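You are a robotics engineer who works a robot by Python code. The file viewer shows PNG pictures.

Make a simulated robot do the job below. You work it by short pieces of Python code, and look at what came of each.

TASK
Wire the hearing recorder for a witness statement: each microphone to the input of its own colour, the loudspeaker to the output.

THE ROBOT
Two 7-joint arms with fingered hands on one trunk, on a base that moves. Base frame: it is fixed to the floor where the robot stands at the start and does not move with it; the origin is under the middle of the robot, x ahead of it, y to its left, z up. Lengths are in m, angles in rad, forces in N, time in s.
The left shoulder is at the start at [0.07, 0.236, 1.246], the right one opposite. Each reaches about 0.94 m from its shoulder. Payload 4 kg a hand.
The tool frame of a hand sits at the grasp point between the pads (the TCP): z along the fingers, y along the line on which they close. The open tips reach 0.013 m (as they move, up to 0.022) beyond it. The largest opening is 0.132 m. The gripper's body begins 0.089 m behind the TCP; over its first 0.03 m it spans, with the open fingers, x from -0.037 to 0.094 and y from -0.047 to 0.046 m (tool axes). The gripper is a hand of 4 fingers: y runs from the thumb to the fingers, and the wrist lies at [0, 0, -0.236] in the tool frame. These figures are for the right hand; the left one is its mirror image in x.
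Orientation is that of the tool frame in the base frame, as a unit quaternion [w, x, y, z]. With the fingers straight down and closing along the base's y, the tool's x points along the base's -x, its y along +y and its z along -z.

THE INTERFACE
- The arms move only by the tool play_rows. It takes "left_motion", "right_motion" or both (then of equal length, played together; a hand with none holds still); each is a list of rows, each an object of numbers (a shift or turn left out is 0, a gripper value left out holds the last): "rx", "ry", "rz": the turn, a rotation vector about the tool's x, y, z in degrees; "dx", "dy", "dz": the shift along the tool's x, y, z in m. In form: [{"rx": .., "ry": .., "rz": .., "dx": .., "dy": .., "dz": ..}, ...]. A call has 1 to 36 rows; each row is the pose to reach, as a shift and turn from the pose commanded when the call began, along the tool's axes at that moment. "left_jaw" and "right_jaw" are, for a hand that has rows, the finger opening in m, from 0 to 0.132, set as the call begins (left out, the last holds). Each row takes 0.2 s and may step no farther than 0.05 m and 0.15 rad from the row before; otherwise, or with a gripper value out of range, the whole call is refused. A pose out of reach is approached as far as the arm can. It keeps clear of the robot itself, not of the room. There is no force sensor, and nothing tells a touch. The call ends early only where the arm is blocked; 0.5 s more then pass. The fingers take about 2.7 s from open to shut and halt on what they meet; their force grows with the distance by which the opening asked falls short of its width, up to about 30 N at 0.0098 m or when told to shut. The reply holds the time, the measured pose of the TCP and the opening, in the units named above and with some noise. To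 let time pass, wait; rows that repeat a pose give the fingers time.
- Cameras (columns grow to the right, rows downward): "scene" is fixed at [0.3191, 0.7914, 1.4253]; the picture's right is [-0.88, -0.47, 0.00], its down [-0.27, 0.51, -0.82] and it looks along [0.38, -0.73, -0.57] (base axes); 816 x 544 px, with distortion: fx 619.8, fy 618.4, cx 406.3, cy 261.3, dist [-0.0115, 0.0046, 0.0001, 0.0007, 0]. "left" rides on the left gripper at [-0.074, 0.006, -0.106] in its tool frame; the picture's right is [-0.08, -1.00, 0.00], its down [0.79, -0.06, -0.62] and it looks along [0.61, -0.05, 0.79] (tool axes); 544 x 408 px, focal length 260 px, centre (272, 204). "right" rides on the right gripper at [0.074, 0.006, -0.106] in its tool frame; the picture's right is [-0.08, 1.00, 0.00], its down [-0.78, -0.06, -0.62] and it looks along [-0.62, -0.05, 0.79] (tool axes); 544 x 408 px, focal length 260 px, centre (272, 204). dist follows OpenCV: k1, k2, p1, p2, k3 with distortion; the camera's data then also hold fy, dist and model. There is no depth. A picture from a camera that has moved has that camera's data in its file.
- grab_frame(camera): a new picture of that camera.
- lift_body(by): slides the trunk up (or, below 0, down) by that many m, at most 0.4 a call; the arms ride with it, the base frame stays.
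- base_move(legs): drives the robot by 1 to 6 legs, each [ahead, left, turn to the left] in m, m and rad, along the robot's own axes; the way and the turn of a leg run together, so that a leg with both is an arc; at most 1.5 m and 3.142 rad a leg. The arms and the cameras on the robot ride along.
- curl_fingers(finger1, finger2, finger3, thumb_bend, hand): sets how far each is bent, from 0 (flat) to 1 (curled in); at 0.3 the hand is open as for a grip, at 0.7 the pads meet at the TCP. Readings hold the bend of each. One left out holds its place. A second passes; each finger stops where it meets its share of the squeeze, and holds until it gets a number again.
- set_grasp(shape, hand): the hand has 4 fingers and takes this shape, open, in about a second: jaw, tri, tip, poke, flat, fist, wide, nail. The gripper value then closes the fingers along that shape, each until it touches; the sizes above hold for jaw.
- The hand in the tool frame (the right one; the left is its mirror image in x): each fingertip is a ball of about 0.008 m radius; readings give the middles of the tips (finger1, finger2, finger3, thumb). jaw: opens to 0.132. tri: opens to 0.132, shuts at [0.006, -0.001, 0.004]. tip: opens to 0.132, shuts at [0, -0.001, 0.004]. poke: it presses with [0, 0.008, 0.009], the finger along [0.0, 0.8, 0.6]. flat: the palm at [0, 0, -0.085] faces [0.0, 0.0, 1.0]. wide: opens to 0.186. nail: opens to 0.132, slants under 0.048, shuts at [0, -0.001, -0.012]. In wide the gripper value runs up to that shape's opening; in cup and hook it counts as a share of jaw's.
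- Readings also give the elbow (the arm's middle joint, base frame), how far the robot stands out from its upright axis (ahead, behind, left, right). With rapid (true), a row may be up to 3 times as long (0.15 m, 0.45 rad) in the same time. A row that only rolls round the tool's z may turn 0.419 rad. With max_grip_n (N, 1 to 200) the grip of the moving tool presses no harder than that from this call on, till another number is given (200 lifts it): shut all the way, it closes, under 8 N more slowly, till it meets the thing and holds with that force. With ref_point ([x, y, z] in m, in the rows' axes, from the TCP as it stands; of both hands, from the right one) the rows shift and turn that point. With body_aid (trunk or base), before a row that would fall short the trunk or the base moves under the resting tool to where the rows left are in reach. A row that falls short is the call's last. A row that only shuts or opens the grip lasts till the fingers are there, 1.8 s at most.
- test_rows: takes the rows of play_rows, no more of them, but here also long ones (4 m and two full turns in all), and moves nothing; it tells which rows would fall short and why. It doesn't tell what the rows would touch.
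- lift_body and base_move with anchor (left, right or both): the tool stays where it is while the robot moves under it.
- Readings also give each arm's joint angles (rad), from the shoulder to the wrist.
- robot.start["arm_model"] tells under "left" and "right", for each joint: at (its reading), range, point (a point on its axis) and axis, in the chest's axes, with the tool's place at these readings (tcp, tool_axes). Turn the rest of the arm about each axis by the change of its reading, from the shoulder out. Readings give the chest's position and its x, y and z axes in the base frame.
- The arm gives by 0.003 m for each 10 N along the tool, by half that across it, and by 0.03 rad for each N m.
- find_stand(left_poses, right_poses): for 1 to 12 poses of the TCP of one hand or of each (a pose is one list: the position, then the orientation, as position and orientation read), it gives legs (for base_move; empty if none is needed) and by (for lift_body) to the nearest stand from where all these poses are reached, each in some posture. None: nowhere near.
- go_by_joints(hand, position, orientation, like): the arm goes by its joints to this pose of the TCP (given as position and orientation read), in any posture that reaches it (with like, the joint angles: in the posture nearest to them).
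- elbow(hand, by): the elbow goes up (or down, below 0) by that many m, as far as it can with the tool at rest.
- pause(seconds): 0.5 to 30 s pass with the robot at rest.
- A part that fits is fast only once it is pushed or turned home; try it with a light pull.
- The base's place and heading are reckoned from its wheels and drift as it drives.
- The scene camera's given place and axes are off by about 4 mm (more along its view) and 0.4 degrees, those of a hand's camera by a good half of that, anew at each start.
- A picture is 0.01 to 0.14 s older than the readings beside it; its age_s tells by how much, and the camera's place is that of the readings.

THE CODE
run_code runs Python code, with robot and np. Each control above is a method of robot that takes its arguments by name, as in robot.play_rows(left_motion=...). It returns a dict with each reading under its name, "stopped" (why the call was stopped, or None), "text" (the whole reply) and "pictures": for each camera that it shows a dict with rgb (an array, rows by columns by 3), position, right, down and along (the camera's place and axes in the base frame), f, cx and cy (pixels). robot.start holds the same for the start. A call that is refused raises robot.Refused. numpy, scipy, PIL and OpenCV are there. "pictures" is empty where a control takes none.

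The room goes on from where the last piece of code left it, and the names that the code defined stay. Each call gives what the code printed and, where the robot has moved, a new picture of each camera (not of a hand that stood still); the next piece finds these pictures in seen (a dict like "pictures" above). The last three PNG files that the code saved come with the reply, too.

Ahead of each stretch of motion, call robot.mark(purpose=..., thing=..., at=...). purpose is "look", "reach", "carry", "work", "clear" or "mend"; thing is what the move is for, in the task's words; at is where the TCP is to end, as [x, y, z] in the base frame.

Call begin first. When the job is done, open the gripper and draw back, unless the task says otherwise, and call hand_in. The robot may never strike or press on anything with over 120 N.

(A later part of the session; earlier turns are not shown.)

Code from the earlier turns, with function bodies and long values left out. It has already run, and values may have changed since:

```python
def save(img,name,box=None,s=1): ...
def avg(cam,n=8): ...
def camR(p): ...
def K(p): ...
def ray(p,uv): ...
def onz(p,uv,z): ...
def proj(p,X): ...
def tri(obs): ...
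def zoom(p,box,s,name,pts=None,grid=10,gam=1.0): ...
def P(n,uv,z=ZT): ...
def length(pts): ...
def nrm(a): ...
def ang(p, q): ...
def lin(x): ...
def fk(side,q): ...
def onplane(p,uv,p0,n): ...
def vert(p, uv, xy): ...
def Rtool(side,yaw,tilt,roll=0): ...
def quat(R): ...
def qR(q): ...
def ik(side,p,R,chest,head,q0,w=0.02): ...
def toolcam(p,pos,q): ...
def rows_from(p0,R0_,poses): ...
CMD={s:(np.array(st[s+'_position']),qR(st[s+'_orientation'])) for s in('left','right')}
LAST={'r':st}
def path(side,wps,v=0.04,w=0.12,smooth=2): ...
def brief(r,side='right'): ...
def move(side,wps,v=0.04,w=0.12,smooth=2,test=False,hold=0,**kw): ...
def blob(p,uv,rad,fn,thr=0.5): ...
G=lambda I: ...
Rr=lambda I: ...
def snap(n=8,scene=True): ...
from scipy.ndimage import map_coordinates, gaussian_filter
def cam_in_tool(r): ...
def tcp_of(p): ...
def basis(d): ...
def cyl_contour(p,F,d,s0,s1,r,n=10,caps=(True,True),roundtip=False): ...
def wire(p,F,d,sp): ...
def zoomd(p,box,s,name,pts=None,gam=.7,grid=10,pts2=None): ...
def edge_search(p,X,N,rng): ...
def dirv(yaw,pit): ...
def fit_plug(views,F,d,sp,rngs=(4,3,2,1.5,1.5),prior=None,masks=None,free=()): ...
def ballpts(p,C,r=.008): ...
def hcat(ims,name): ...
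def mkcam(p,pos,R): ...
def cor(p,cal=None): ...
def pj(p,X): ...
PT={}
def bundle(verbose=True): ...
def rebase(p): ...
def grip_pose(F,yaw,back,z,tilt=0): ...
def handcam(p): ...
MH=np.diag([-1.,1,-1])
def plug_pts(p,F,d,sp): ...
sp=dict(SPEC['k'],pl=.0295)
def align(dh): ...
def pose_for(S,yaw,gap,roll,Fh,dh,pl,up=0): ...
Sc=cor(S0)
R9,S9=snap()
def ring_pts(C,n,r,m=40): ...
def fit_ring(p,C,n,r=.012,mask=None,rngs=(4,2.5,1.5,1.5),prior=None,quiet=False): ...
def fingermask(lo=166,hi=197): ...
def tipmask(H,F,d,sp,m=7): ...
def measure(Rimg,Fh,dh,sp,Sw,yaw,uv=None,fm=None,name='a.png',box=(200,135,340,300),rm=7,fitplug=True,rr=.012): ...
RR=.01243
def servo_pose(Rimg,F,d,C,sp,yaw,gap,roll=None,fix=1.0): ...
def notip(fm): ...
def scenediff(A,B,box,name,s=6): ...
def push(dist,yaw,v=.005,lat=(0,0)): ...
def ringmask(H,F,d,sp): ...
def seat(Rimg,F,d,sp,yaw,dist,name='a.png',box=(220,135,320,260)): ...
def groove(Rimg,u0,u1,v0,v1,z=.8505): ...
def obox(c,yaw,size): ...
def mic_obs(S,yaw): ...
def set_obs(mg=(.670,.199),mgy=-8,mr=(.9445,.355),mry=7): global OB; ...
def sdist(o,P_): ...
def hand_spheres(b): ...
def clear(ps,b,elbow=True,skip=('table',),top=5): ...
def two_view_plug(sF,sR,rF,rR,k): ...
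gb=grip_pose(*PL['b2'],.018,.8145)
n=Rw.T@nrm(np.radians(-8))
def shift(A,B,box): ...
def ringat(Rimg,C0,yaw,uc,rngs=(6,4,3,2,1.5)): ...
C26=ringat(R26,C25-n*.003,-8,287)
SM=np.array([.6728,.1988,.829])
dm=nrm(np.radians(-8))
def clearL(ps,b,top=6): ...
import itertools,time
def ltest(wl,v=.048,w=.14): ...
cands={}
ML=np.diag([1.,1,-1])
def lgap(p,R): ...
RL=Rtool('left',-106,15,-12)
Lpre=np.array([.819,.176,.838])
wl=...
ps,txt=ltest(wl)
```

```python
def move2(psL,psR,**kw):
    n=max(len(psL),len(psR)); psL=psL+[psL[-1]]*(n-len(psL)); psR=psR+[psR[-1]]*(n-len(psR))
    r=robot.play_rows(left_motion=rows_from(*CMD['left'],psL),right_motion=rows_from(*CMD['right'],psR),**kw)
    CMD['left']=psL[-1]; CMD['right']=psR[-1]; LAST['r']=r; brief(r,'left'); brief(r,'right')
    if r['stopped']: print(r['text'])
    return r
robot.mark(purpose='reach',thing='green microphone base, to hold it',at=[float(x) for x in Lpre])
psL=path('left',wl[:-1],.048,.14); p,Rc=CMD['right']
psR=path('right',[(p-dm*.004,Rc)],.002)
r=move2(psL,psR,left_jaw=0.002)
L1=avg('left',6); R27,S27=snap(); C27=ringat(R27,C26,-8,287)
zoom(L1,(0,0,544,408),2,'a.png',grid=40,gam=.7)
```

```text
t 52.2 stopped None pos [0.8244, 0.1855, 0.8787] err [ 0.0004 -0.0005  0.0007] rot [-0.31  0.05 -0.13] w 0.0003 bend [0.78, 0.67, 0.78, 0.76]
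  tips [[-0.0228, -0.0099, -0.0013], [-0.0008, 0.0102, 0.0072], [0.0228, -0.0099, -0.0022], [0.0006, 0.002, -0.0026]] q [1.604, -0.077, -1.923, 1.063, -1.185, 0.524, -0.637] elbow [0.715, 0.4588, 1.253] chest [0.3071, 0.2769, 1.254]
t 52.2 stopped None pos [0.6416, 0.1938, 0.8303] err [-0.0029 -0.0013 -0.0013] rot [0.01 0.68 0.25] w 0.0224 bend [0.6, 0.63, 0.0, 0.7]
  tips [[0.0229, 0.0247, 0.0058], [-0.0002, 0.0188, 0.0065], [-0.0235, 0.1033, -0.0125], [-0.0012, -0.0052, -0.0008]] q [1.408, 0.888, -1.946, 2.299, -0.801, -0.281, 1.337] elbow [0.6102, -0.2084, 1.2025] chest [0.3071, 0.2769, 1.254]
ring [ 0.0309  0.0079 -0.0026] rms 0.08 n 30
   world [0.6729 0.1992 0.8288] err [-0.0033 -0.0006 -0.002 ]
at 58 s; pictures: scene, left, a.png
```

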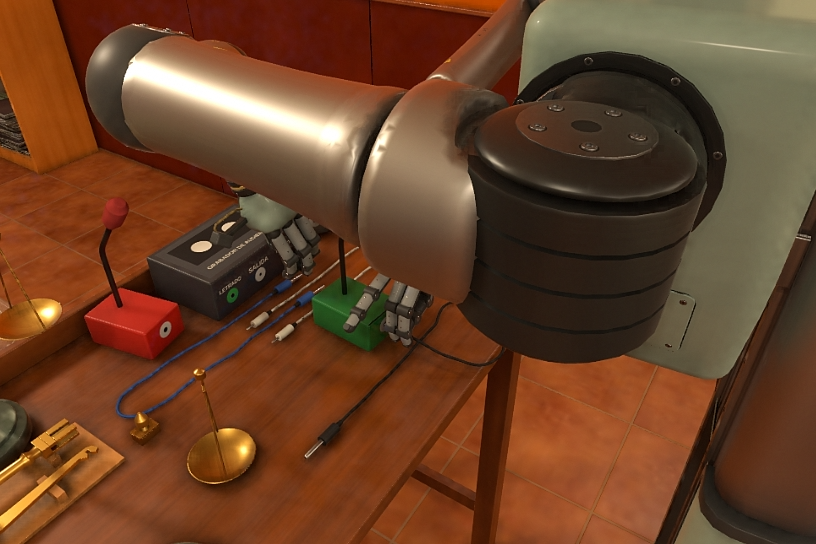

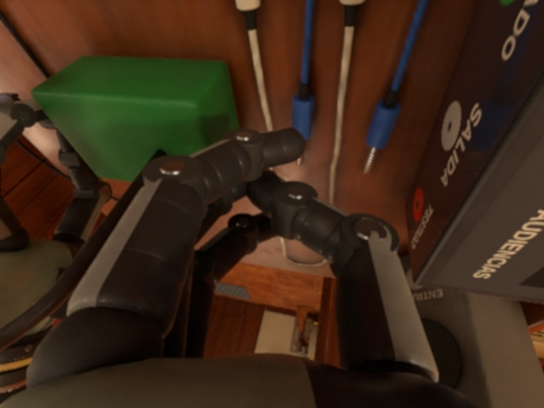

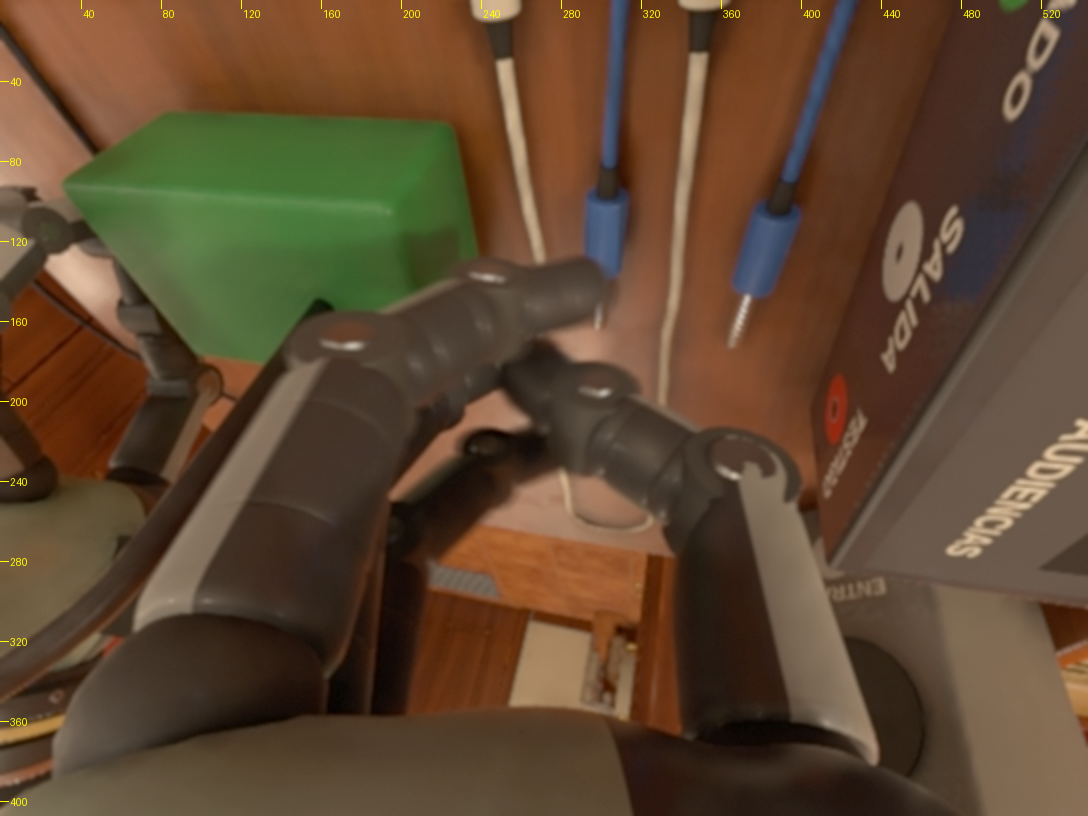

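```python
print('mic back-left top',onz(L1,(196,104),.851),'bottom',onz(L1,(226,62),.8005),'model',SM+dm*.1085+nrm(np.radians(82))*.036)
print('SALIDA',tri([(Sc,(259.8,273.7)),(L1,(450.5,125))]),PT['rs'],'b2j',onz(L1,(304,83),.8073),PT['b2j'])
r=LAST['r']; CMD['left']=(np.array(r['left_position']),qR(r['left_orientation']))
Lp=Lpre+[-.002,.002,0]
r=move('left',[(Lp+[.003,.002,.015],RL),(Lp,RL)],v=.015,left_jaw=0.008)
L2=avg('left',6); S28=avg('scene',6)
zoom(L2,(60,60,400,300),4,'a.png',grid=20,gam=.7)
zoom(S28,(230,220,450,380),6,'b.png',grid=20,gam=.7)
```

```text
mic back-left top [0.7833 0.2185 0.851 ] bottom [0.7816 0.2178 0.8005] model [0.7853 0.2193 0.829 ]
SALIDA (array([0.9064, 0.1892, 0.8356]), [np.float64(0.0005415555862654705), np.float64(0.0005415555862655309)]) [0.9096 0.1849 0.8322] b2j [0.831  0.2033 0.8073] [0.832  0.202  0.8075]
t 60.8 stopped None pos [0.8155, 0.1786, 0.8375] err [-0.0015  0.0006 -0.0005] rot [ 0.47  0.21 -0.  ] w 0.0078 bend [0.67, 0.68, 0.68, 0.67]
  tips [[-0.0235, 0.0119, 0.0053], [0.0002, 0.0122, 0.0048], [0.0236, 0.0122, 0.0057], [0.0002, -0.0129, 0.0027]] q [1.532, -0.115, -1.96, 1.014, -1.145, 0.489, -0.639] elbow [0.7127, 0.4486, 1.229] chest [0.3072, 0.2768, 1.2541]
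at 61 s; pictures: scene, left, a.png, b.png
```

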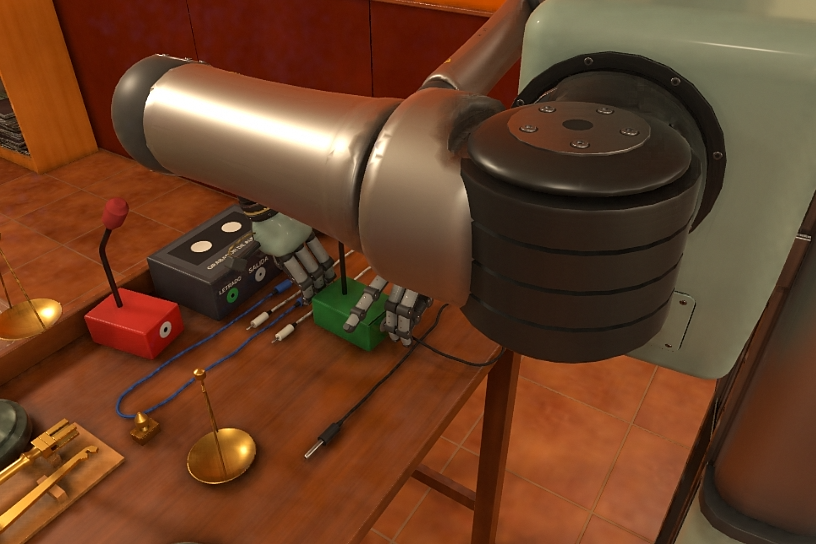

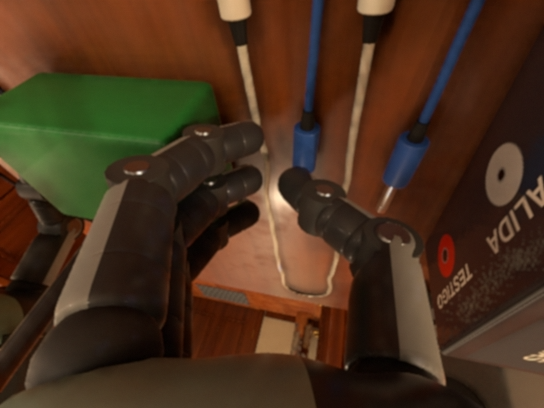

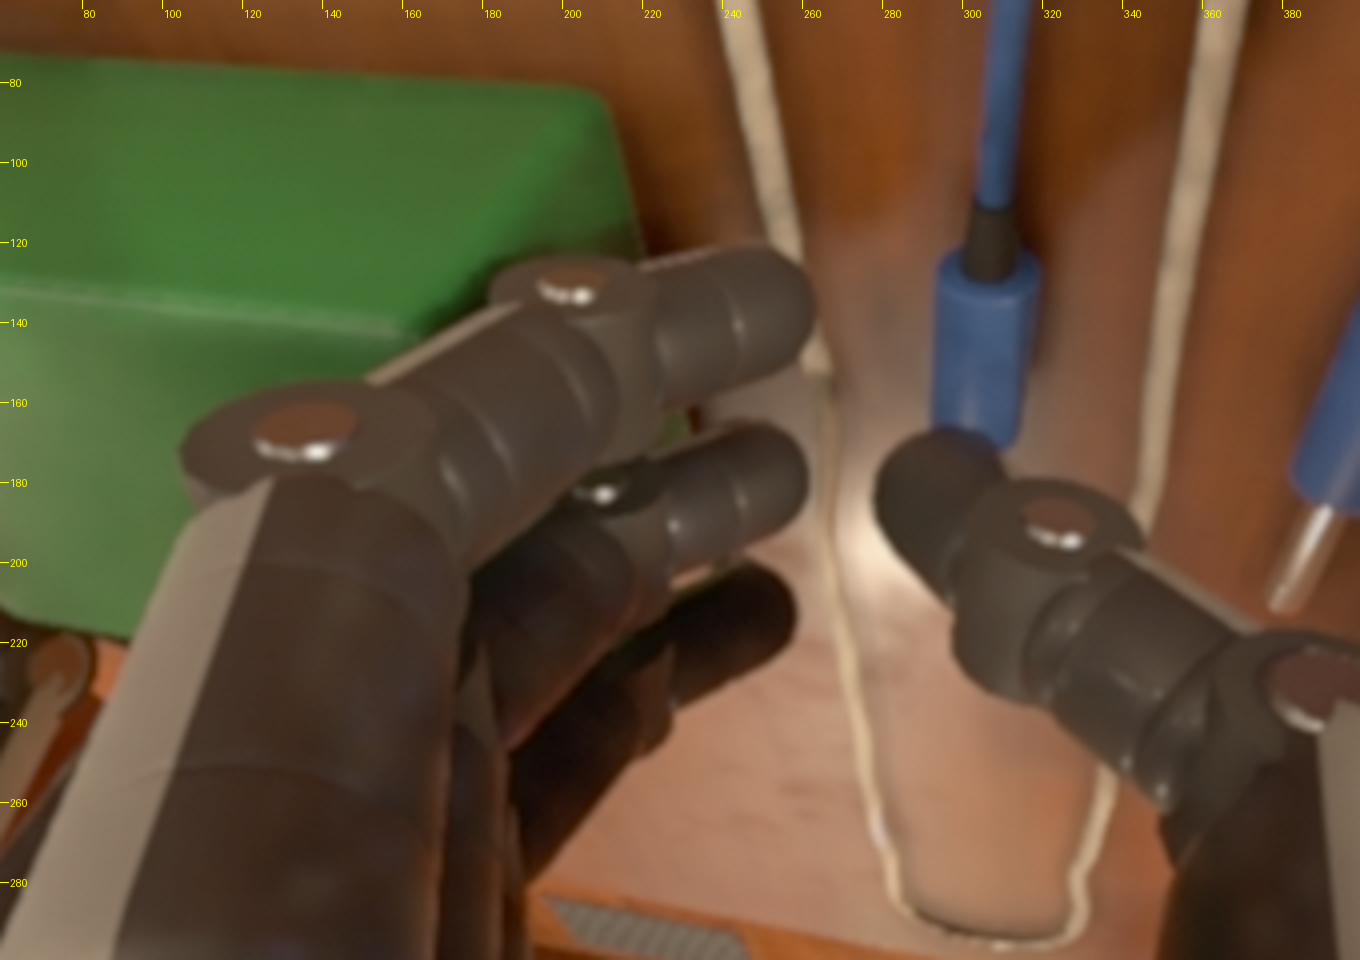

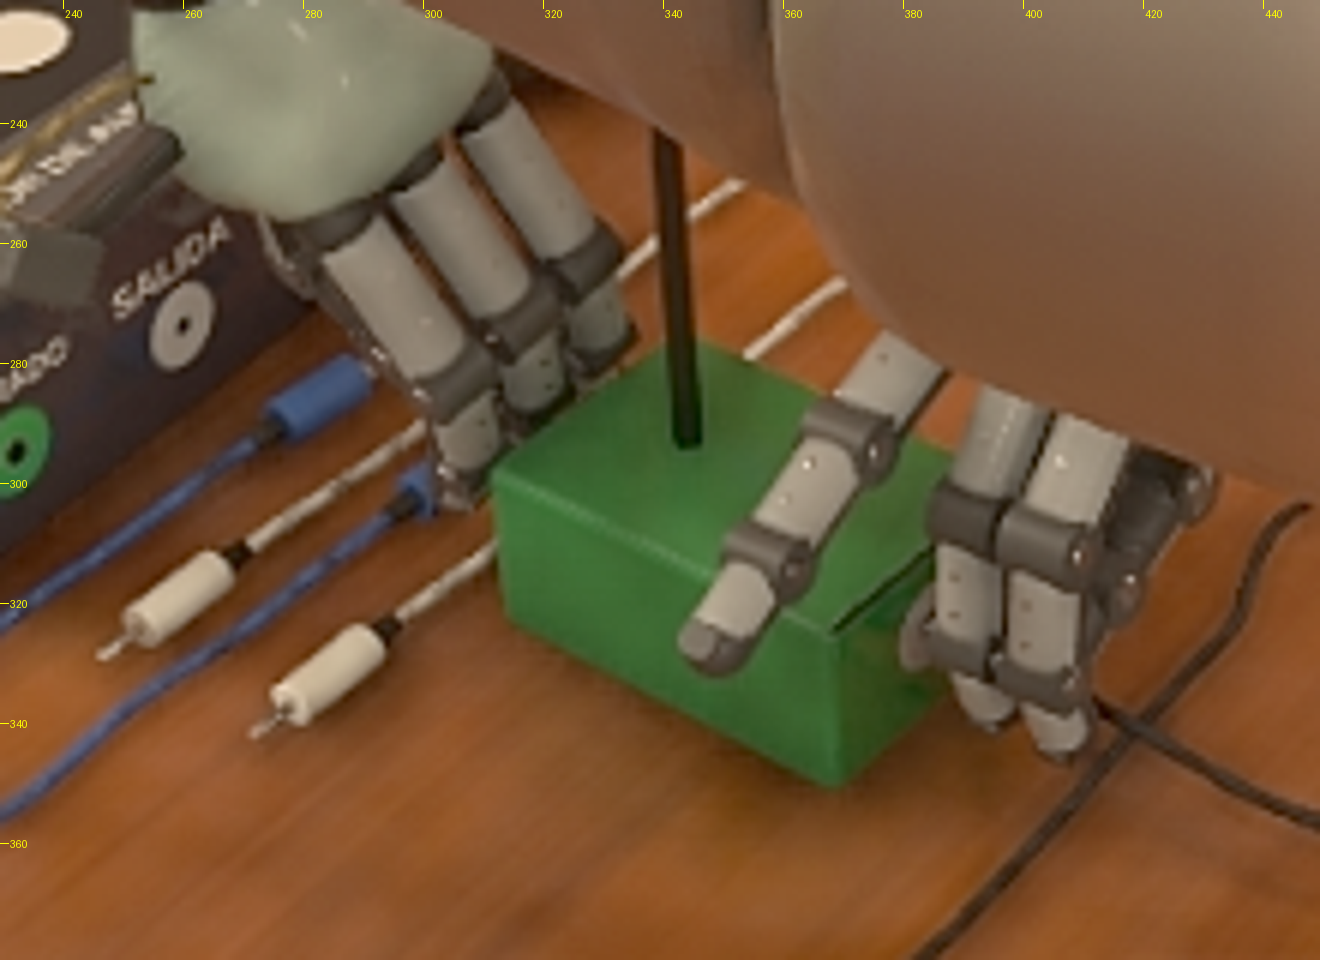

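```python
robot.mark(purpose='mend',thing='green microphone, back to its place',at=[float(x) for x in Lp-dm*.025])
pl_,Rl=CMD['left']; p,Rc=CMD['right']
sL=[.003,.007,.010,.013,.016,.019,.022,.025]; sR=[0,0,0,.001,.0035,.0065,.009,.012]
r=move2([(pl_-dm*s,Rl) for s in sL],[(p-dm*s,Rc) for s in sR])
R29,S29=snap(); C29=ringat(R29,C27,-8,288)
s_,c=shift(S9,S29,(345,286,358,302)); print('neck moved',s_,c,onz(Sc,np.array((351.3,296))+s_,.851)-onz(Sc,(351.3,296),.851))
hcat([zoomd(handcam(x),(245,140,325,280),6,'a.png',gam=.55).copy() for x in(R27,R29)],'a.png')
zoom(S29,(230,220,450,380),5,'b.png',grid=20,gam=.7)
```

```text
t 62.7 stopped None pos [0.7988, 0.1837, 0.8389] err [0.0066 0.0022 0.0009] rot [ 0.29 -0.08  0.14] w 0.0081 bend [0.67, 0.68, 0.68, 0.67]
  tips [[-0.0225, 0.0127, 0.0057], [0.0002, 0.0115, 0.0047], [0.0229, 0.0113, 0.005], [0.0002, -0.0129, 0.0027]] q [1.529, -0.051, -1.913, 1.152, -1.141, 0.412, -0.574] elbow [0.7146, 0.4707, 1.2296] chest [0.3079, 0.2775, 1.2551]
t 62.7 stopped None pos [0.6275, 0.1947, 0.8309] err [-0.0051 -0.0021 -0.0007] rot [0.13 0.74 0.49] w 0.0224 bend [0.6, 0.63, 0.0, 0.7]
  tips [[0.0229, 0.0247, 0.0058], [-0.0002, 0.0188, 0.0065], [-0.0235, 0.1033, -0.0125], [-0.0012, -0.0052, -0.0008]] q [1.396, 0.894, -1.95, 2.339, -0.803, -0.314, 1.351] elbow [0.6121, -0.2069, 1.201] chest [0.3079, 0.2775, 1.2551]
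ring [ 0.0298  0.0077 -0.0029] rms 0.12 n 30
   world [0.656  0.1997 0.8288] err [-0.0071 -0.0021 -0.0015]
neck moved [0.625 1.125] 0.93 [-0.0022  0.0019  0.    ]
at 63 s; pictures: scene, right, left, a.png, b.png
```

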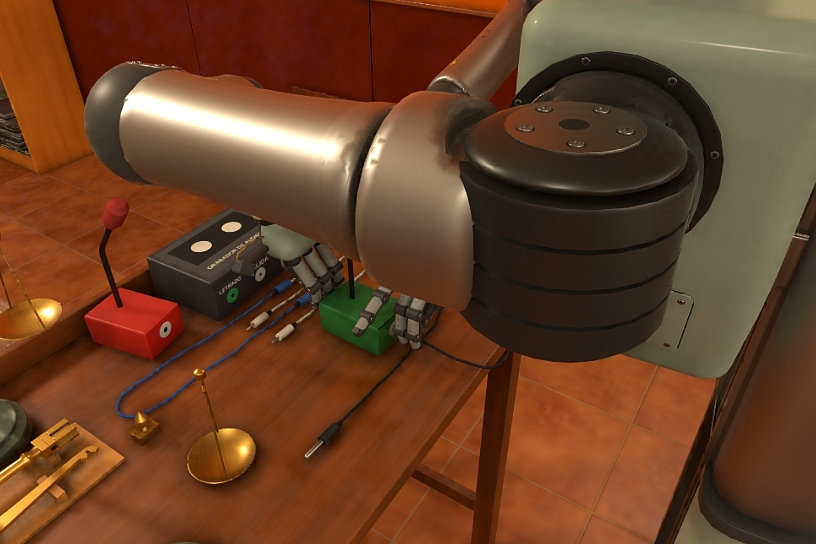

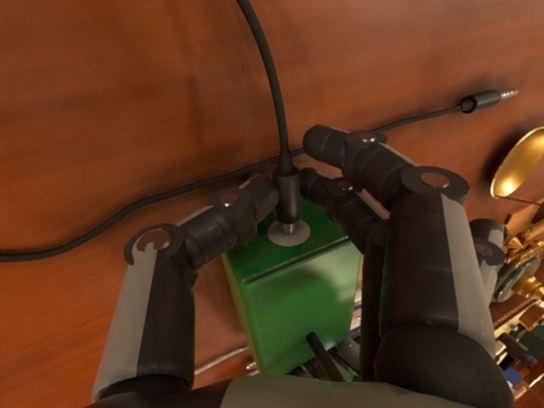

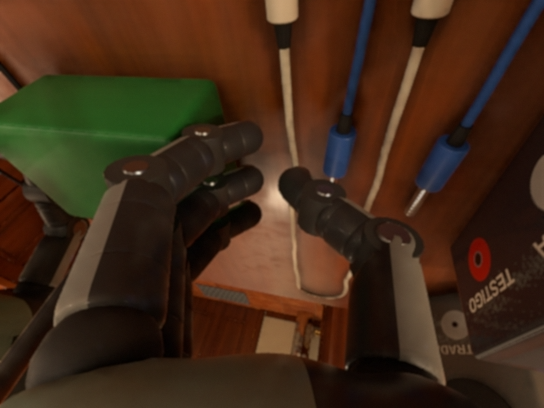

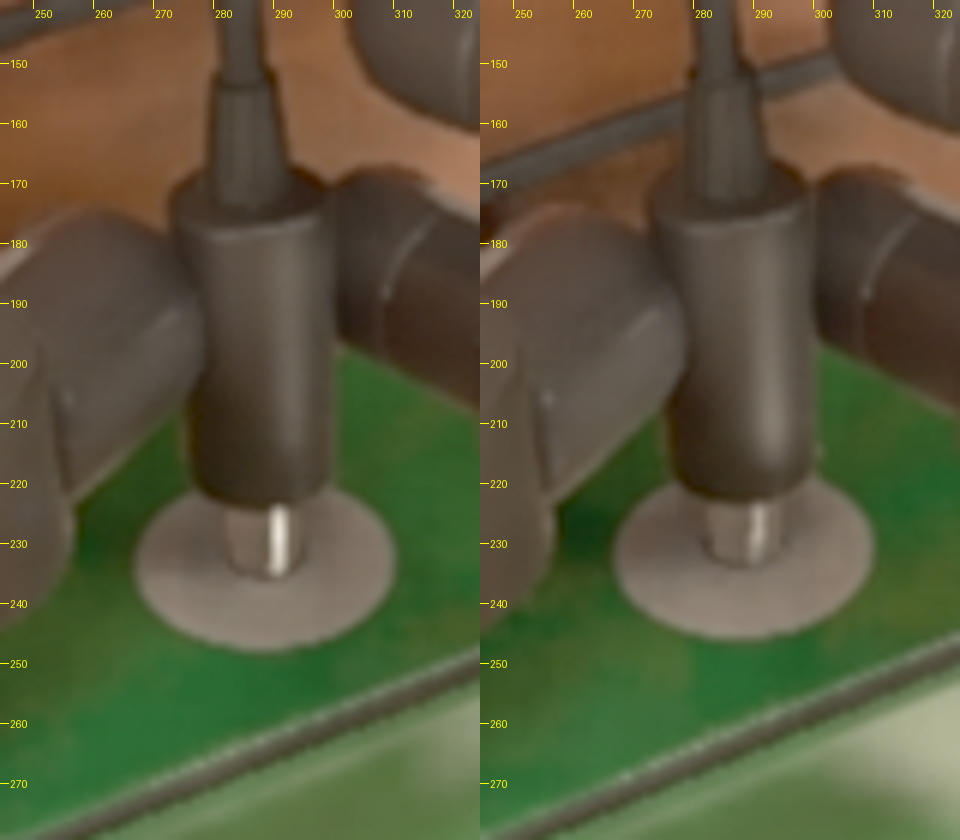

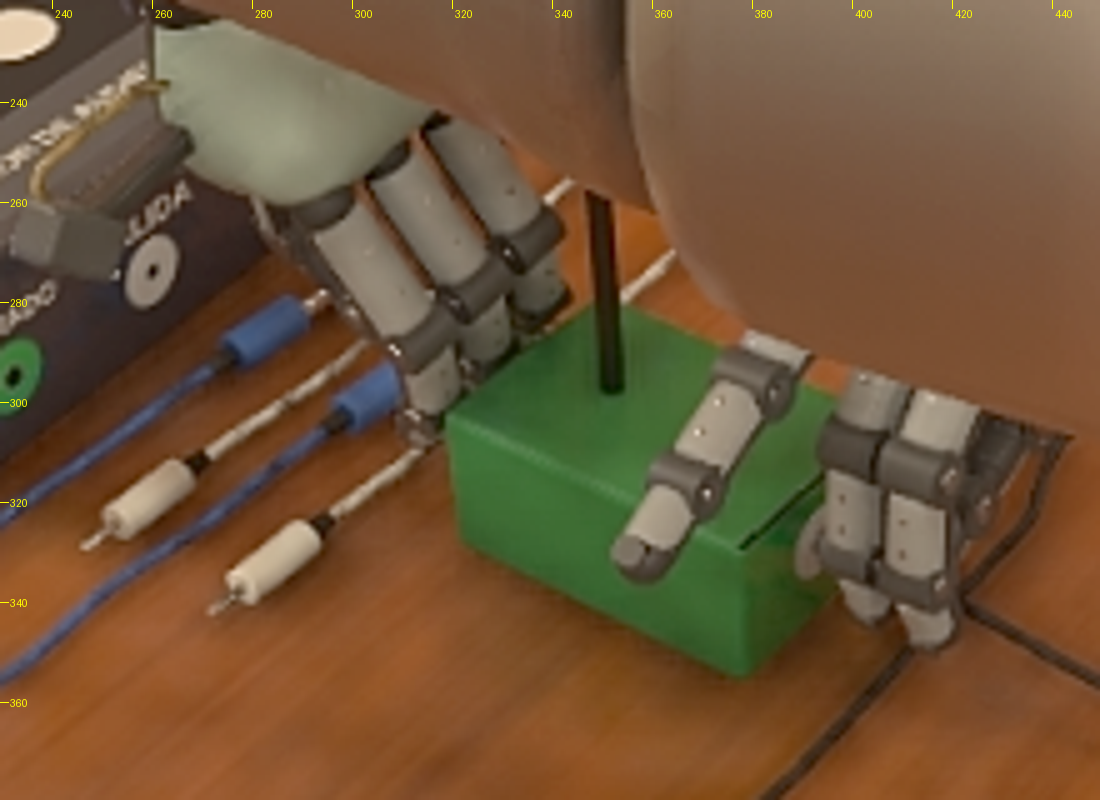

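```python
robot.mark(purpose='work',thing='black plug home in the green microphone',at=[0.639,0.194,0.831])
r=push(.006,-8,v=.002,lat=(-.0012,0)); R30,S30=snap(); C30=ringat(R30,C29-n*.003,-8,288)
print(r['left_position'])
s_,c=shift(S29,S30,(346,286,358,302)); print('neck moved',s_,c)
hcat([zoomd(handcam(x),(245,140,325,280),6,'a.png',gam=.55).copy() for x in(R29,R30)],'a.png')
```

```text
t 64.0 stopped None pos [0.6315, 0.1931, 0.8306] err [-0.0069 -0.0017 -0.001 ] rot [0.25 0.93 0.65] w 0.0224 bend [0.6, 0.63, 0.0, 0.7]
  tips [[0.0229, 0.0247, 0.0058], [-0.0002, 0.0188, 0.0065], [-0.0235, 0.1033, -0.0125], [-0.0012, -0.0052, -0.0008]] q [1.398, 0.895, -1.946, 2.325, -0.803, -0.3, 1.34] elbow [0.611, -0.2084, 1.2036] chest [0.3083, 0.2775, 1.2551]
ring [ 0.0254  0.0083 -0.0029] rms 0.13 n 29
   world [0.658  0.2    0.8302] err [-0.0065 -0.0008 -0.0007]
[0.7993, 0.1835, 0.8388]
neck moved [0.125 0.   ] 0.988
at 64 s; pictures: scene, right, a.png
```

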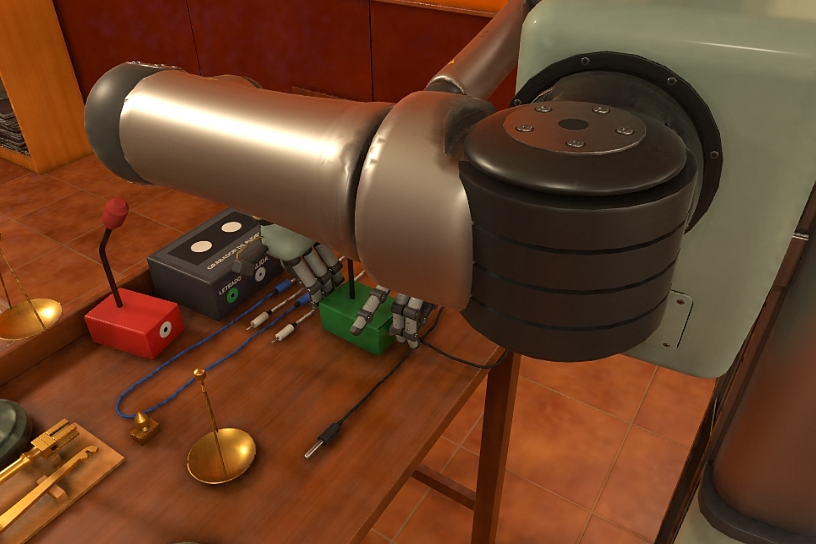

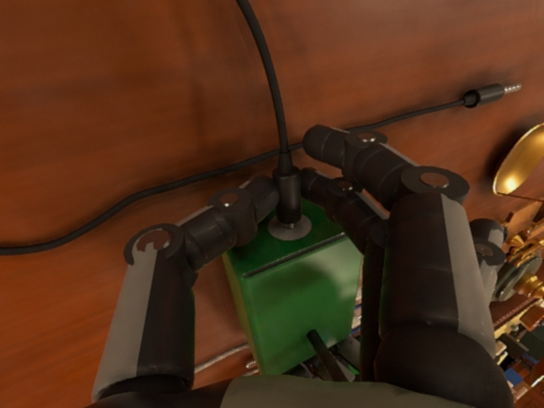

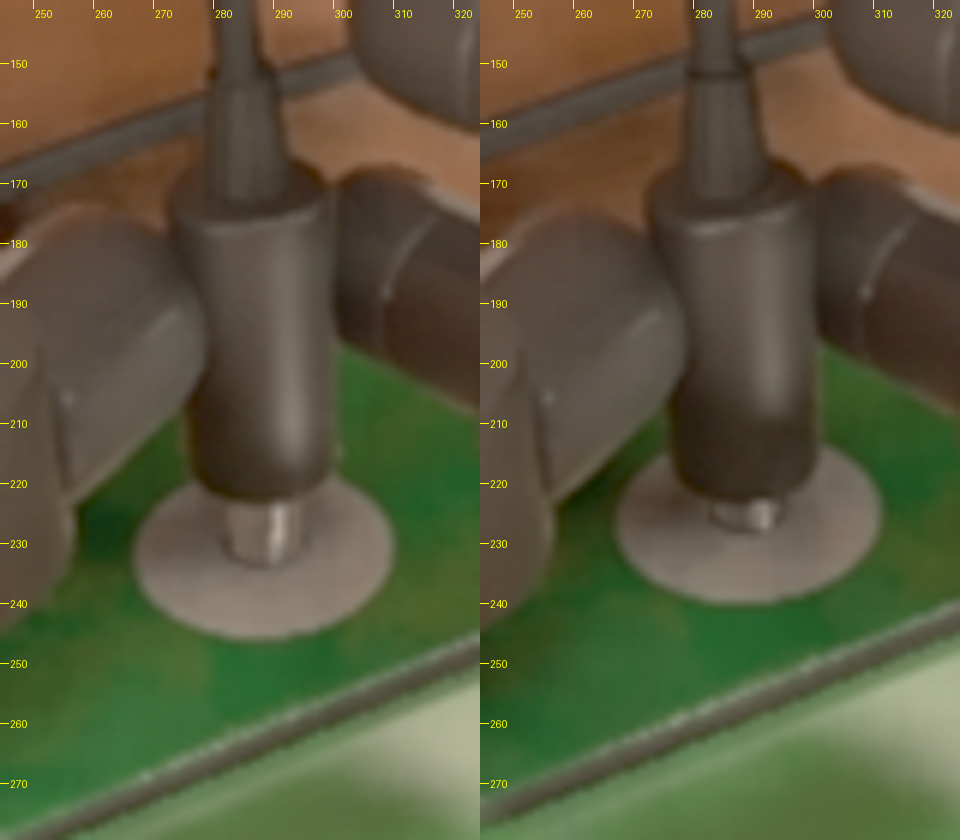

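```python
r=push(.0105,-8,v=.003); R31,S31=snap(); C31=ringat(R31,C30-n*.006,-8,288)
print(r['left_position'])
s_,c=shift(S29,S31,(346,286,358,302)); print('neck moved',s_,c)
H=handcam(R31); t,R=tcp_of(R31); Rw=R@MH; n=Rw.T@nrm(np.radians(-8))
hcat([zoomd(handcam(R30),(245,140,325,260),7,'a.png',gam=.55).copy(),zoomd(H,(245,140,325,260),7,'a.png',gam=.55).copy(),zoomd(H,(245,140,325,260),7,'a.png',np.r_[wire(H,C31,n,sp)[:48],proj(H,ring_pts(C31,n,RR)[0])],gam=.55).copy()],'a.png')
```

```text
t 65.4 stopped None pos [0.6388, 0.194, 0.8311] err [-0.01    0.0007 -0.0005] rot [0.27 1.1  0.93] w 0.022 bend [0.6, 0.63, 0.0, 0.7]
  tips [[0.0229, 0.0247, 0.0058], [-0.0002, 0.0188, 0.0065], [-0.0235, 0.1033, -0.0125], [-0.0012, -0.0052, -0.0008]] q [1.401, 0.895, -1.939, 2.3, -0.806, -0.271, 1.325] elbow [0.6113, -0.2072, 1.2043] chest [0.3077, 0.2768, 1.2542]
ring [ 0.018   0.0087 -0.0027] rms 0.2 n 28
   world [0.6568 0.2019 0.8304] err [-0.0108  0.0014 -0.0012]
[0.7989, 0.1837, 0.839]
neck moved [0.125 0.   ] 0.988
at 65 s; pictures: scene, right, a.png
```

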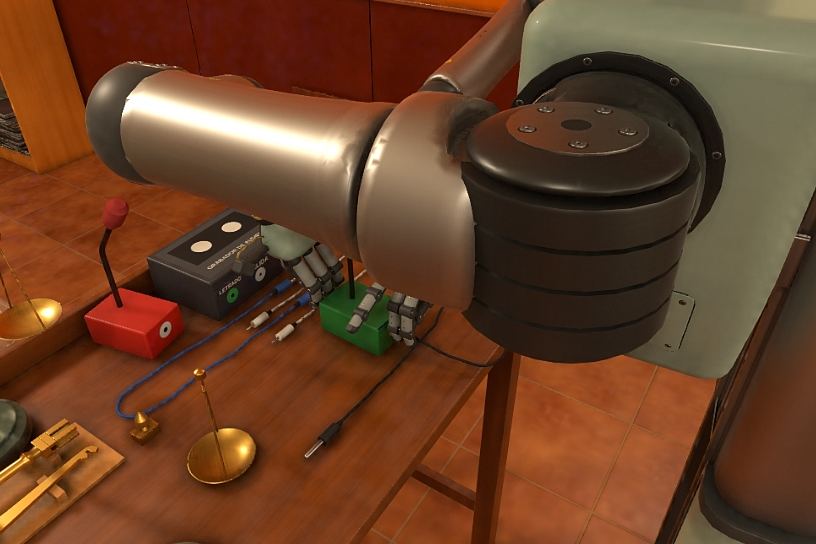

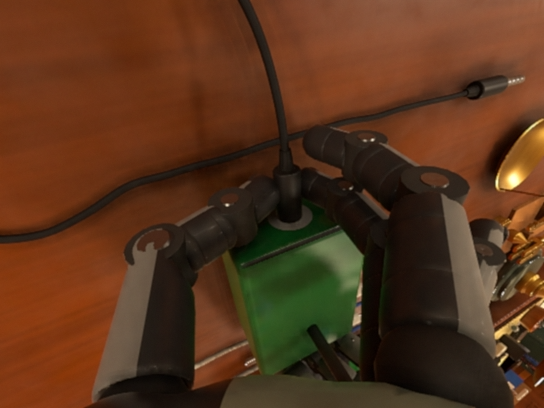

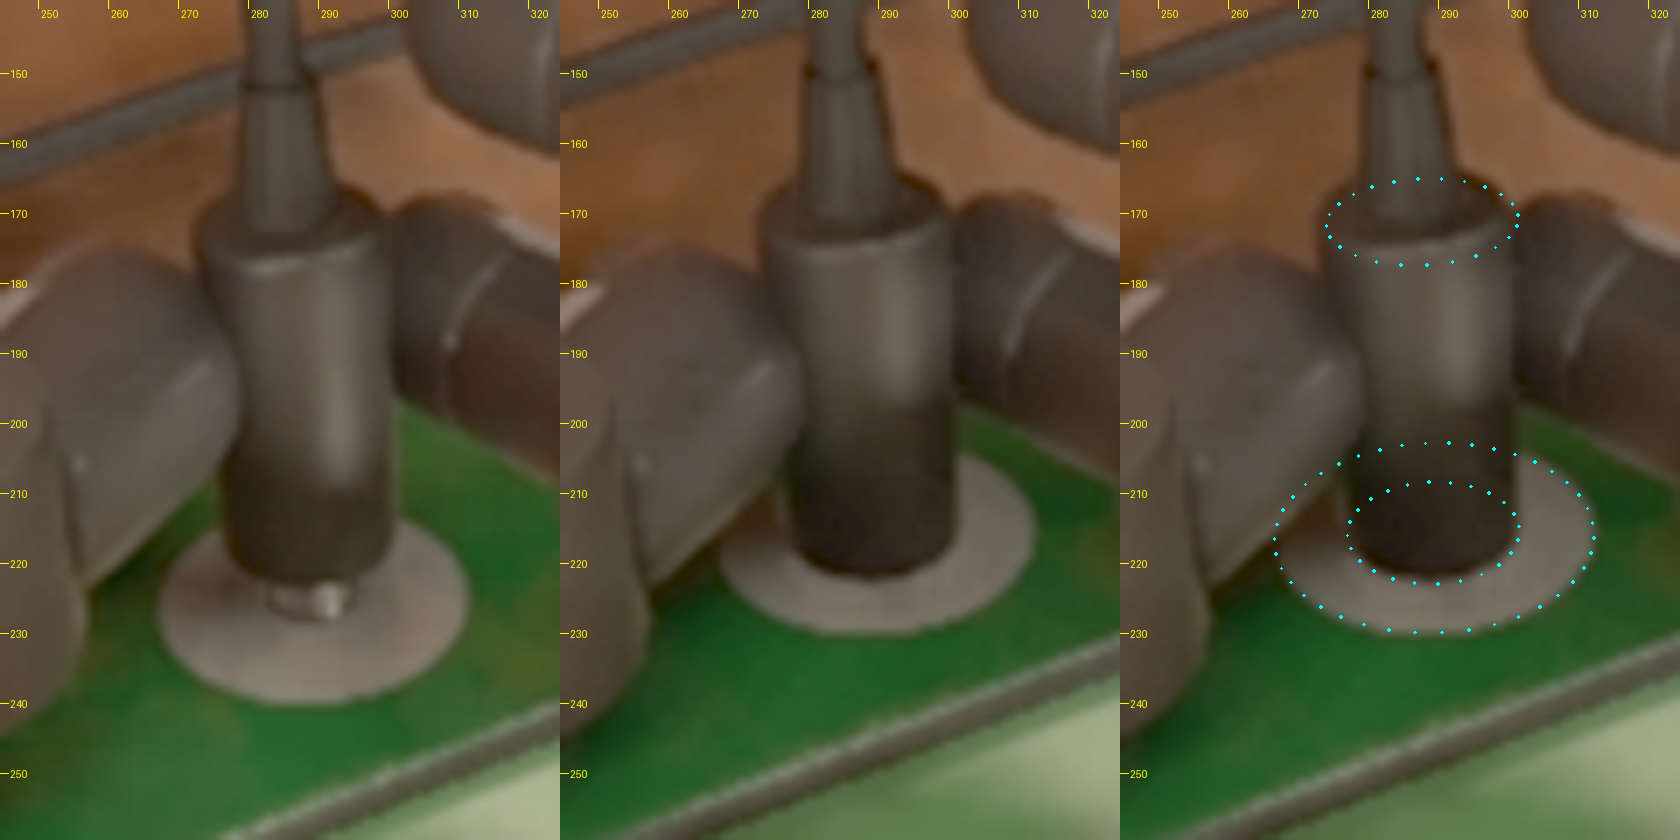

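```python
def gap_px(Rimg,u0,v0,v1,w=3):
    I=Rimg['rgb'].astype(float)[:,u0-w:u0+w+1].mean(1); vs=np.arange(v0,v1,.05)
    g=map_coordinates(gaussian_filter(I.sum(1),.4),[vs],order=3); dg=g[20:]-g[:-20]; vv=vs[10:-10]
    a=vv[dg.argmax()]; b=vv[np.where(vv>a,dg,0).argmin()]; return round(a,2),round(b,2),round(b-a,2)
print(gap_px(R31,289,215,234))
r=push(.0015,-8,v=.0015); R32=avg('right',8); print(gap_px(R32,289,213,234),tcp_of(R32)[0]-CMD['right'][0])
hcat([zoomd(handcam(x),(245,140,325,260),7,'a.png',gam=.55).copy() for x in(R31,R32)],'a.png')
```

```text
(np.float64(222.55), np.float64(229.8), np.float64(7.25))
t 65.9 stopped None pos [0.6415, 0.1922, 0.8296] err [-0.0088 -0.0009 -0.002 ] rot [0.27 1.1  0.93] w 0.0219 bend [0.6, 0.62, 0.0, 0.71]
  tips [[0.0229, 0.0247, 0.0058], [-0.0002, 0.0188, 0.0065], [-0.0235, 0.1033, -0.0125], [-0.0003, -0.0037, -0.0003]] q [1.403, 0.895, -1.937, 2.295, -0.808, -0.264, 1.323] elbow [0.6084, -0.2126, 1.2] chest [0.3079, 0.2769, 1.2541]
(np.float64(218.7), np.float64(225.8), np.float64(7.1)) [-0.0097 -0.0002 -0.0024]
at 66 s; pictures: scene, a.png
```

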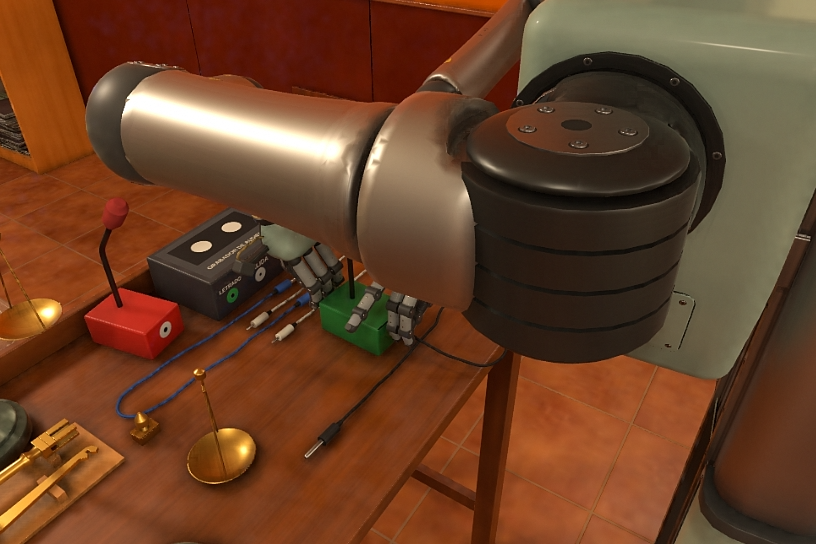

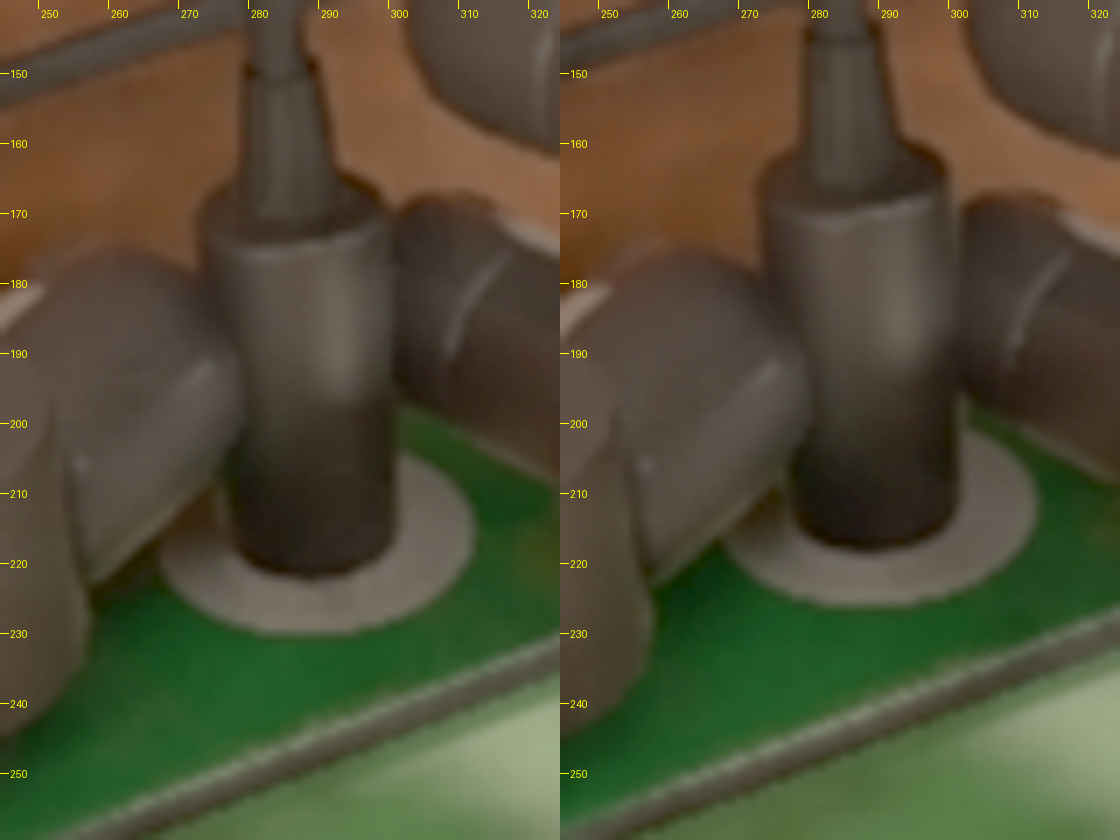

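```python
robot.mark(purpose='clear',thing='black plug and green microphone',at=[0.641,0.193,0.831])
pl_,Rl=CMD['left']; p,Rc=CMD['right']
r=move2([(pl_+dm*s,Rl) for s in(.005,.010,.016)],[(p-dm*s,Rc) for s in(.0035,.007,.007)])
r=robot.curl_fingers(finger2=0.58,thumb_bend=0.62,hand='right'); LAST['r']=r; brief(r)
R33,S33=snap(); print(gap_px(R33,289,210,234))
zoomd(handcam(R33),(205,120,365,260),6,'a.png',gam=.55)
s_,c=shift(S9,S33,(345,286,358,302)); print('neck moved',s_,c,onz(Sc,np.array((351.3,296))+s_,.851)-onz(Sc,(351.3,296),.851))
set_obs(mg=(.658,.2005),mgy=-8)
OB['base2']=('cap',np.array([.662,.635,.80]),np.array([.662,.635,.81]),.075); OB['pan3']=('cap',np.array([.746,.746,.80]),np.array([.746,.746,.95]),.05); OB['table']=obox((.835,.40,.775),-5.9,(.58,.98,.05))
rebase(R33); p,Rc=CMD['right']
wps=[(p+[-.022,-.003,.018],Rc),((.595,.26,.885),Rtool('right',-10,0,17)),((.66,.335,.92),Rtool('right',-35,0,2)),((.79,.315,.93),Rtool('right',-70,0,0)),((.84,.22,.91),Rtool('right',-93,0,0)),(gb[0]+[.003,0,.05],gb[1])]
psR=path('right',wps,.04,.13); clear(psR,[.63]*4); clear(psR[:8],[.6,.6,.15,.62],elbow=False); clear([gb],[.633]*4)
wlb=[(Lpre+[.005,.010,.04],RL),((.805,.245,.93),Rtool('left',260,18,-12)),((.72,.295,.96),Rtool('left',268,32,-6)),((.61,.36,.925),Rtool('left',278,58,0)),((.465,.44,.88),Rtool('left',270,65,0)),((.42,.58,.68),Rtool('left',255,25,0)),((.40,.60,.55),Rtool('left',255,5,0))]
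psL=path('left',wlb,.048,.14); clearL(psL,[.676]*4)
def handdist(psL,psR):
    Sl,_=hand_spheres([.676]*4); Sr,_=hand_spheres([.6,.6,.3,.62]); o=[]
    for i in range(max(len(psL),len(psR))):
        a,Ra=psL[min(i,len(psL)-1)]; b,Rb=psR[min(i,len(psR)-1)]
        A=a+Sl[:,:3]@(Ra@ML).T; B_=b+Sr[:,:3]@(Rb@MH).T; o.append((np.linalg.norm(A[:,None]-B_[None],axis=-1)-Sl[:,3:4]-Sr[:,3]).min())
    return np.round(o,2)
for dl in(8,10,12):
    pr=psR[:2]+[psR[1]]*dl+psR[2:]; print(dl,len(pr),handdist(psL,pr))
```

```text
t 67.0 stopped None pos [0.806, 0.179, 0.8387] err [-0.0021 -0.0003  0.0007] rot [0.45 0.05 0.02] w 0.01 bend [0.68, 0.64, 0.63, 0.67]
  tips [[-0.0229, 0.0116, 0.0053], [-0.0002, 0.0171, 0.0063], [0.0227, 0.0187, 0.0065], [0.0002, -0.0129, 0.0027]] q [1.531, -0.089, -1.936, 1.073, -1.147, 0.454, -0.611] elbow [0.7119, 0.454, 1.2324] chest [0.3073, 0.2767, 1.2541]
t 67.0 stopped None pos [0.6395, 0.1926, 0.8307] err [-0.0038 -0.0015 -0.0009] rot [0.23 0.64 0.36] w 0.0219 bend [0.6, 0.62, 0.0, 0.71]
  tips [[0.0229, 0.0247, 0.0058], [-0.0002, 0.0188, 0.0065], [-0.0235, 0.1033, -0.0125], [-0.0003, -0.0037, -0.0003]] q [1.398, 0.899, -1.937, 2.304, -0.805, -0.286, 1.33] elbow [0.609, -0.2101, 1.1999] chest [0.3073, 0.2767, 1.2541]
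t 68.9 stopped None pos [0.6406, 0.1932, 0.8307] err [-0.0027 -0.0009 -0.0009] rot [0.22 0.58 0.11] w 0.0374 bend [0.6, 0.57, 0.0, 0.62]
  tips [[0.0229, 0.0247, 0.0058], [0.0003, 0.0288, 0.0064], [-0.0235, 0.1033, -0.0125], [0.0001, -0.023, 0.0026]] q [1.398, 0.894, -1.934, 2.304, -0.808, -0.288, 1.337] elbow [0.6106, -0.2086, 1.1997] chest [0.3077, 0.2765, 1.2541]
(np.float64(218.3), np.float64(225.7), np.float64(7.4))
neck moved [0.625 1.   ] 0.959 [-0.0021  0.0016  0.    ]
17 [('gbase', (-0.0024, 'f3', 0)), ('ghead', (0.0138, 'box', 2)), ('rec', (0.0315, 'f1', 16)), ('gneck', (0.0335, 'th', 16)), ('gneck2', (0.0391, 'box', 1))]
8 [('ghead', (0.0138, 'box', 2)), ('gbase', (0.0178, 'th', 0)), ('gneck2', (0.0391, 'box', 1)), ('gneck', (0.0516, 'box', 0)), ('stem', (0.079, 'f3', 6))]
1 [('gbase', (0.0029, 'th', 0)), ('rec', (0.0229, 'f1', 0)), ('gneck', (0.0307, 'th', 0)), ('gneck2', (0.0453, 'palm', 0)), ('ghead', (0.0661, 'ring', 0))]
0 [0.82 0.18 0.86] [ 1.61 -0.08 -2.02  1.11 -1.06  0.56 -0.55] 0.0 [0.72 0.46 1.26]
3 [0.78 0.26 0.94] [ 1.73  0.4  -1.88  1.72 -0.98  0.4  -0.27] 0.0 [0.7  0.62 1.3 ]
6 [0.68 0.32 0.95] [ 1.28  1.01 -1.5   2.3  -0.86  0.04 -0.31] 0.0 [0.58 0.79 1.2 ]
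9 [0.58 0.37 0.92] [ 0.4   1.47 -1.16  2.46 -0.35  0.12 -0.86] 0.0 [0.41 0.85 1.2 ]
12 [0.47 0.44 0.88] [ 0.03  1.67 -1.22  2.38 -0.15  0.41 -1.28] 0.0 [0.38 0.86 1.26]
15 [0.44 0.51 0.77] [-0.02  1.62 -1.22  2.24 -0.31  0.18 -1.49] 0.0 [0.38 0.86 1.24]
18 [0.42 0.58 0.66] [-0.05  1.44 -1.25  2.07 -0.37 -0.23 -1.66] 0.0 [0.38 0.85 1.18]
21 [0.4  0.6  0.55] [-0.08  1.15 -1.36  1.82 -0.17 -0.58 -1.81] 0.0 [0.37 0.82 1.08]
22 [('gbase', (0.0242, 'f1', 0)), ('rec', (0.0311, 'th', 0)), ('gneck', (0.0339, 'f3', 0)), ('stem', (0.0345, 'cam', 6)), ('gneck2', (0.0375, 'f3', 1)), ('table', (0.0422, 'f1', 0))]
8 25 [0.09 0.11 0.11 0.09 0.07 0.06 0.05 0.05 0.06 0.09 0.09 0.11 0.15 0.18 0.21 0.25 0.3  0.33 0.36 0.4  0.45 0.49 0.51 0.52 0.52]
10 27 [0.09 0.11 0.11 0.09 0.07 0.06 0.05 0.05 0.06 0.09 0.12 0.16 0.17 0.19 0.21 0.24 0.27 0.29 0.31 0.35 0.39 0.43 0.46 0.49 0.51 0.52 0.52]
12 29 [0.09 0.11 0.11 0.09 0.07 0.06 0.05 0.05 0.06 0.09 0.12 0.16 0.2  0.23 0.23 0.25 0.27 0.29 0.29 0.31 0.34 0.38 0.4  0.43 0.46 0.49 0.51 0.52 0.52]
at 69 s; pictures: scene, right, left, a.png
```

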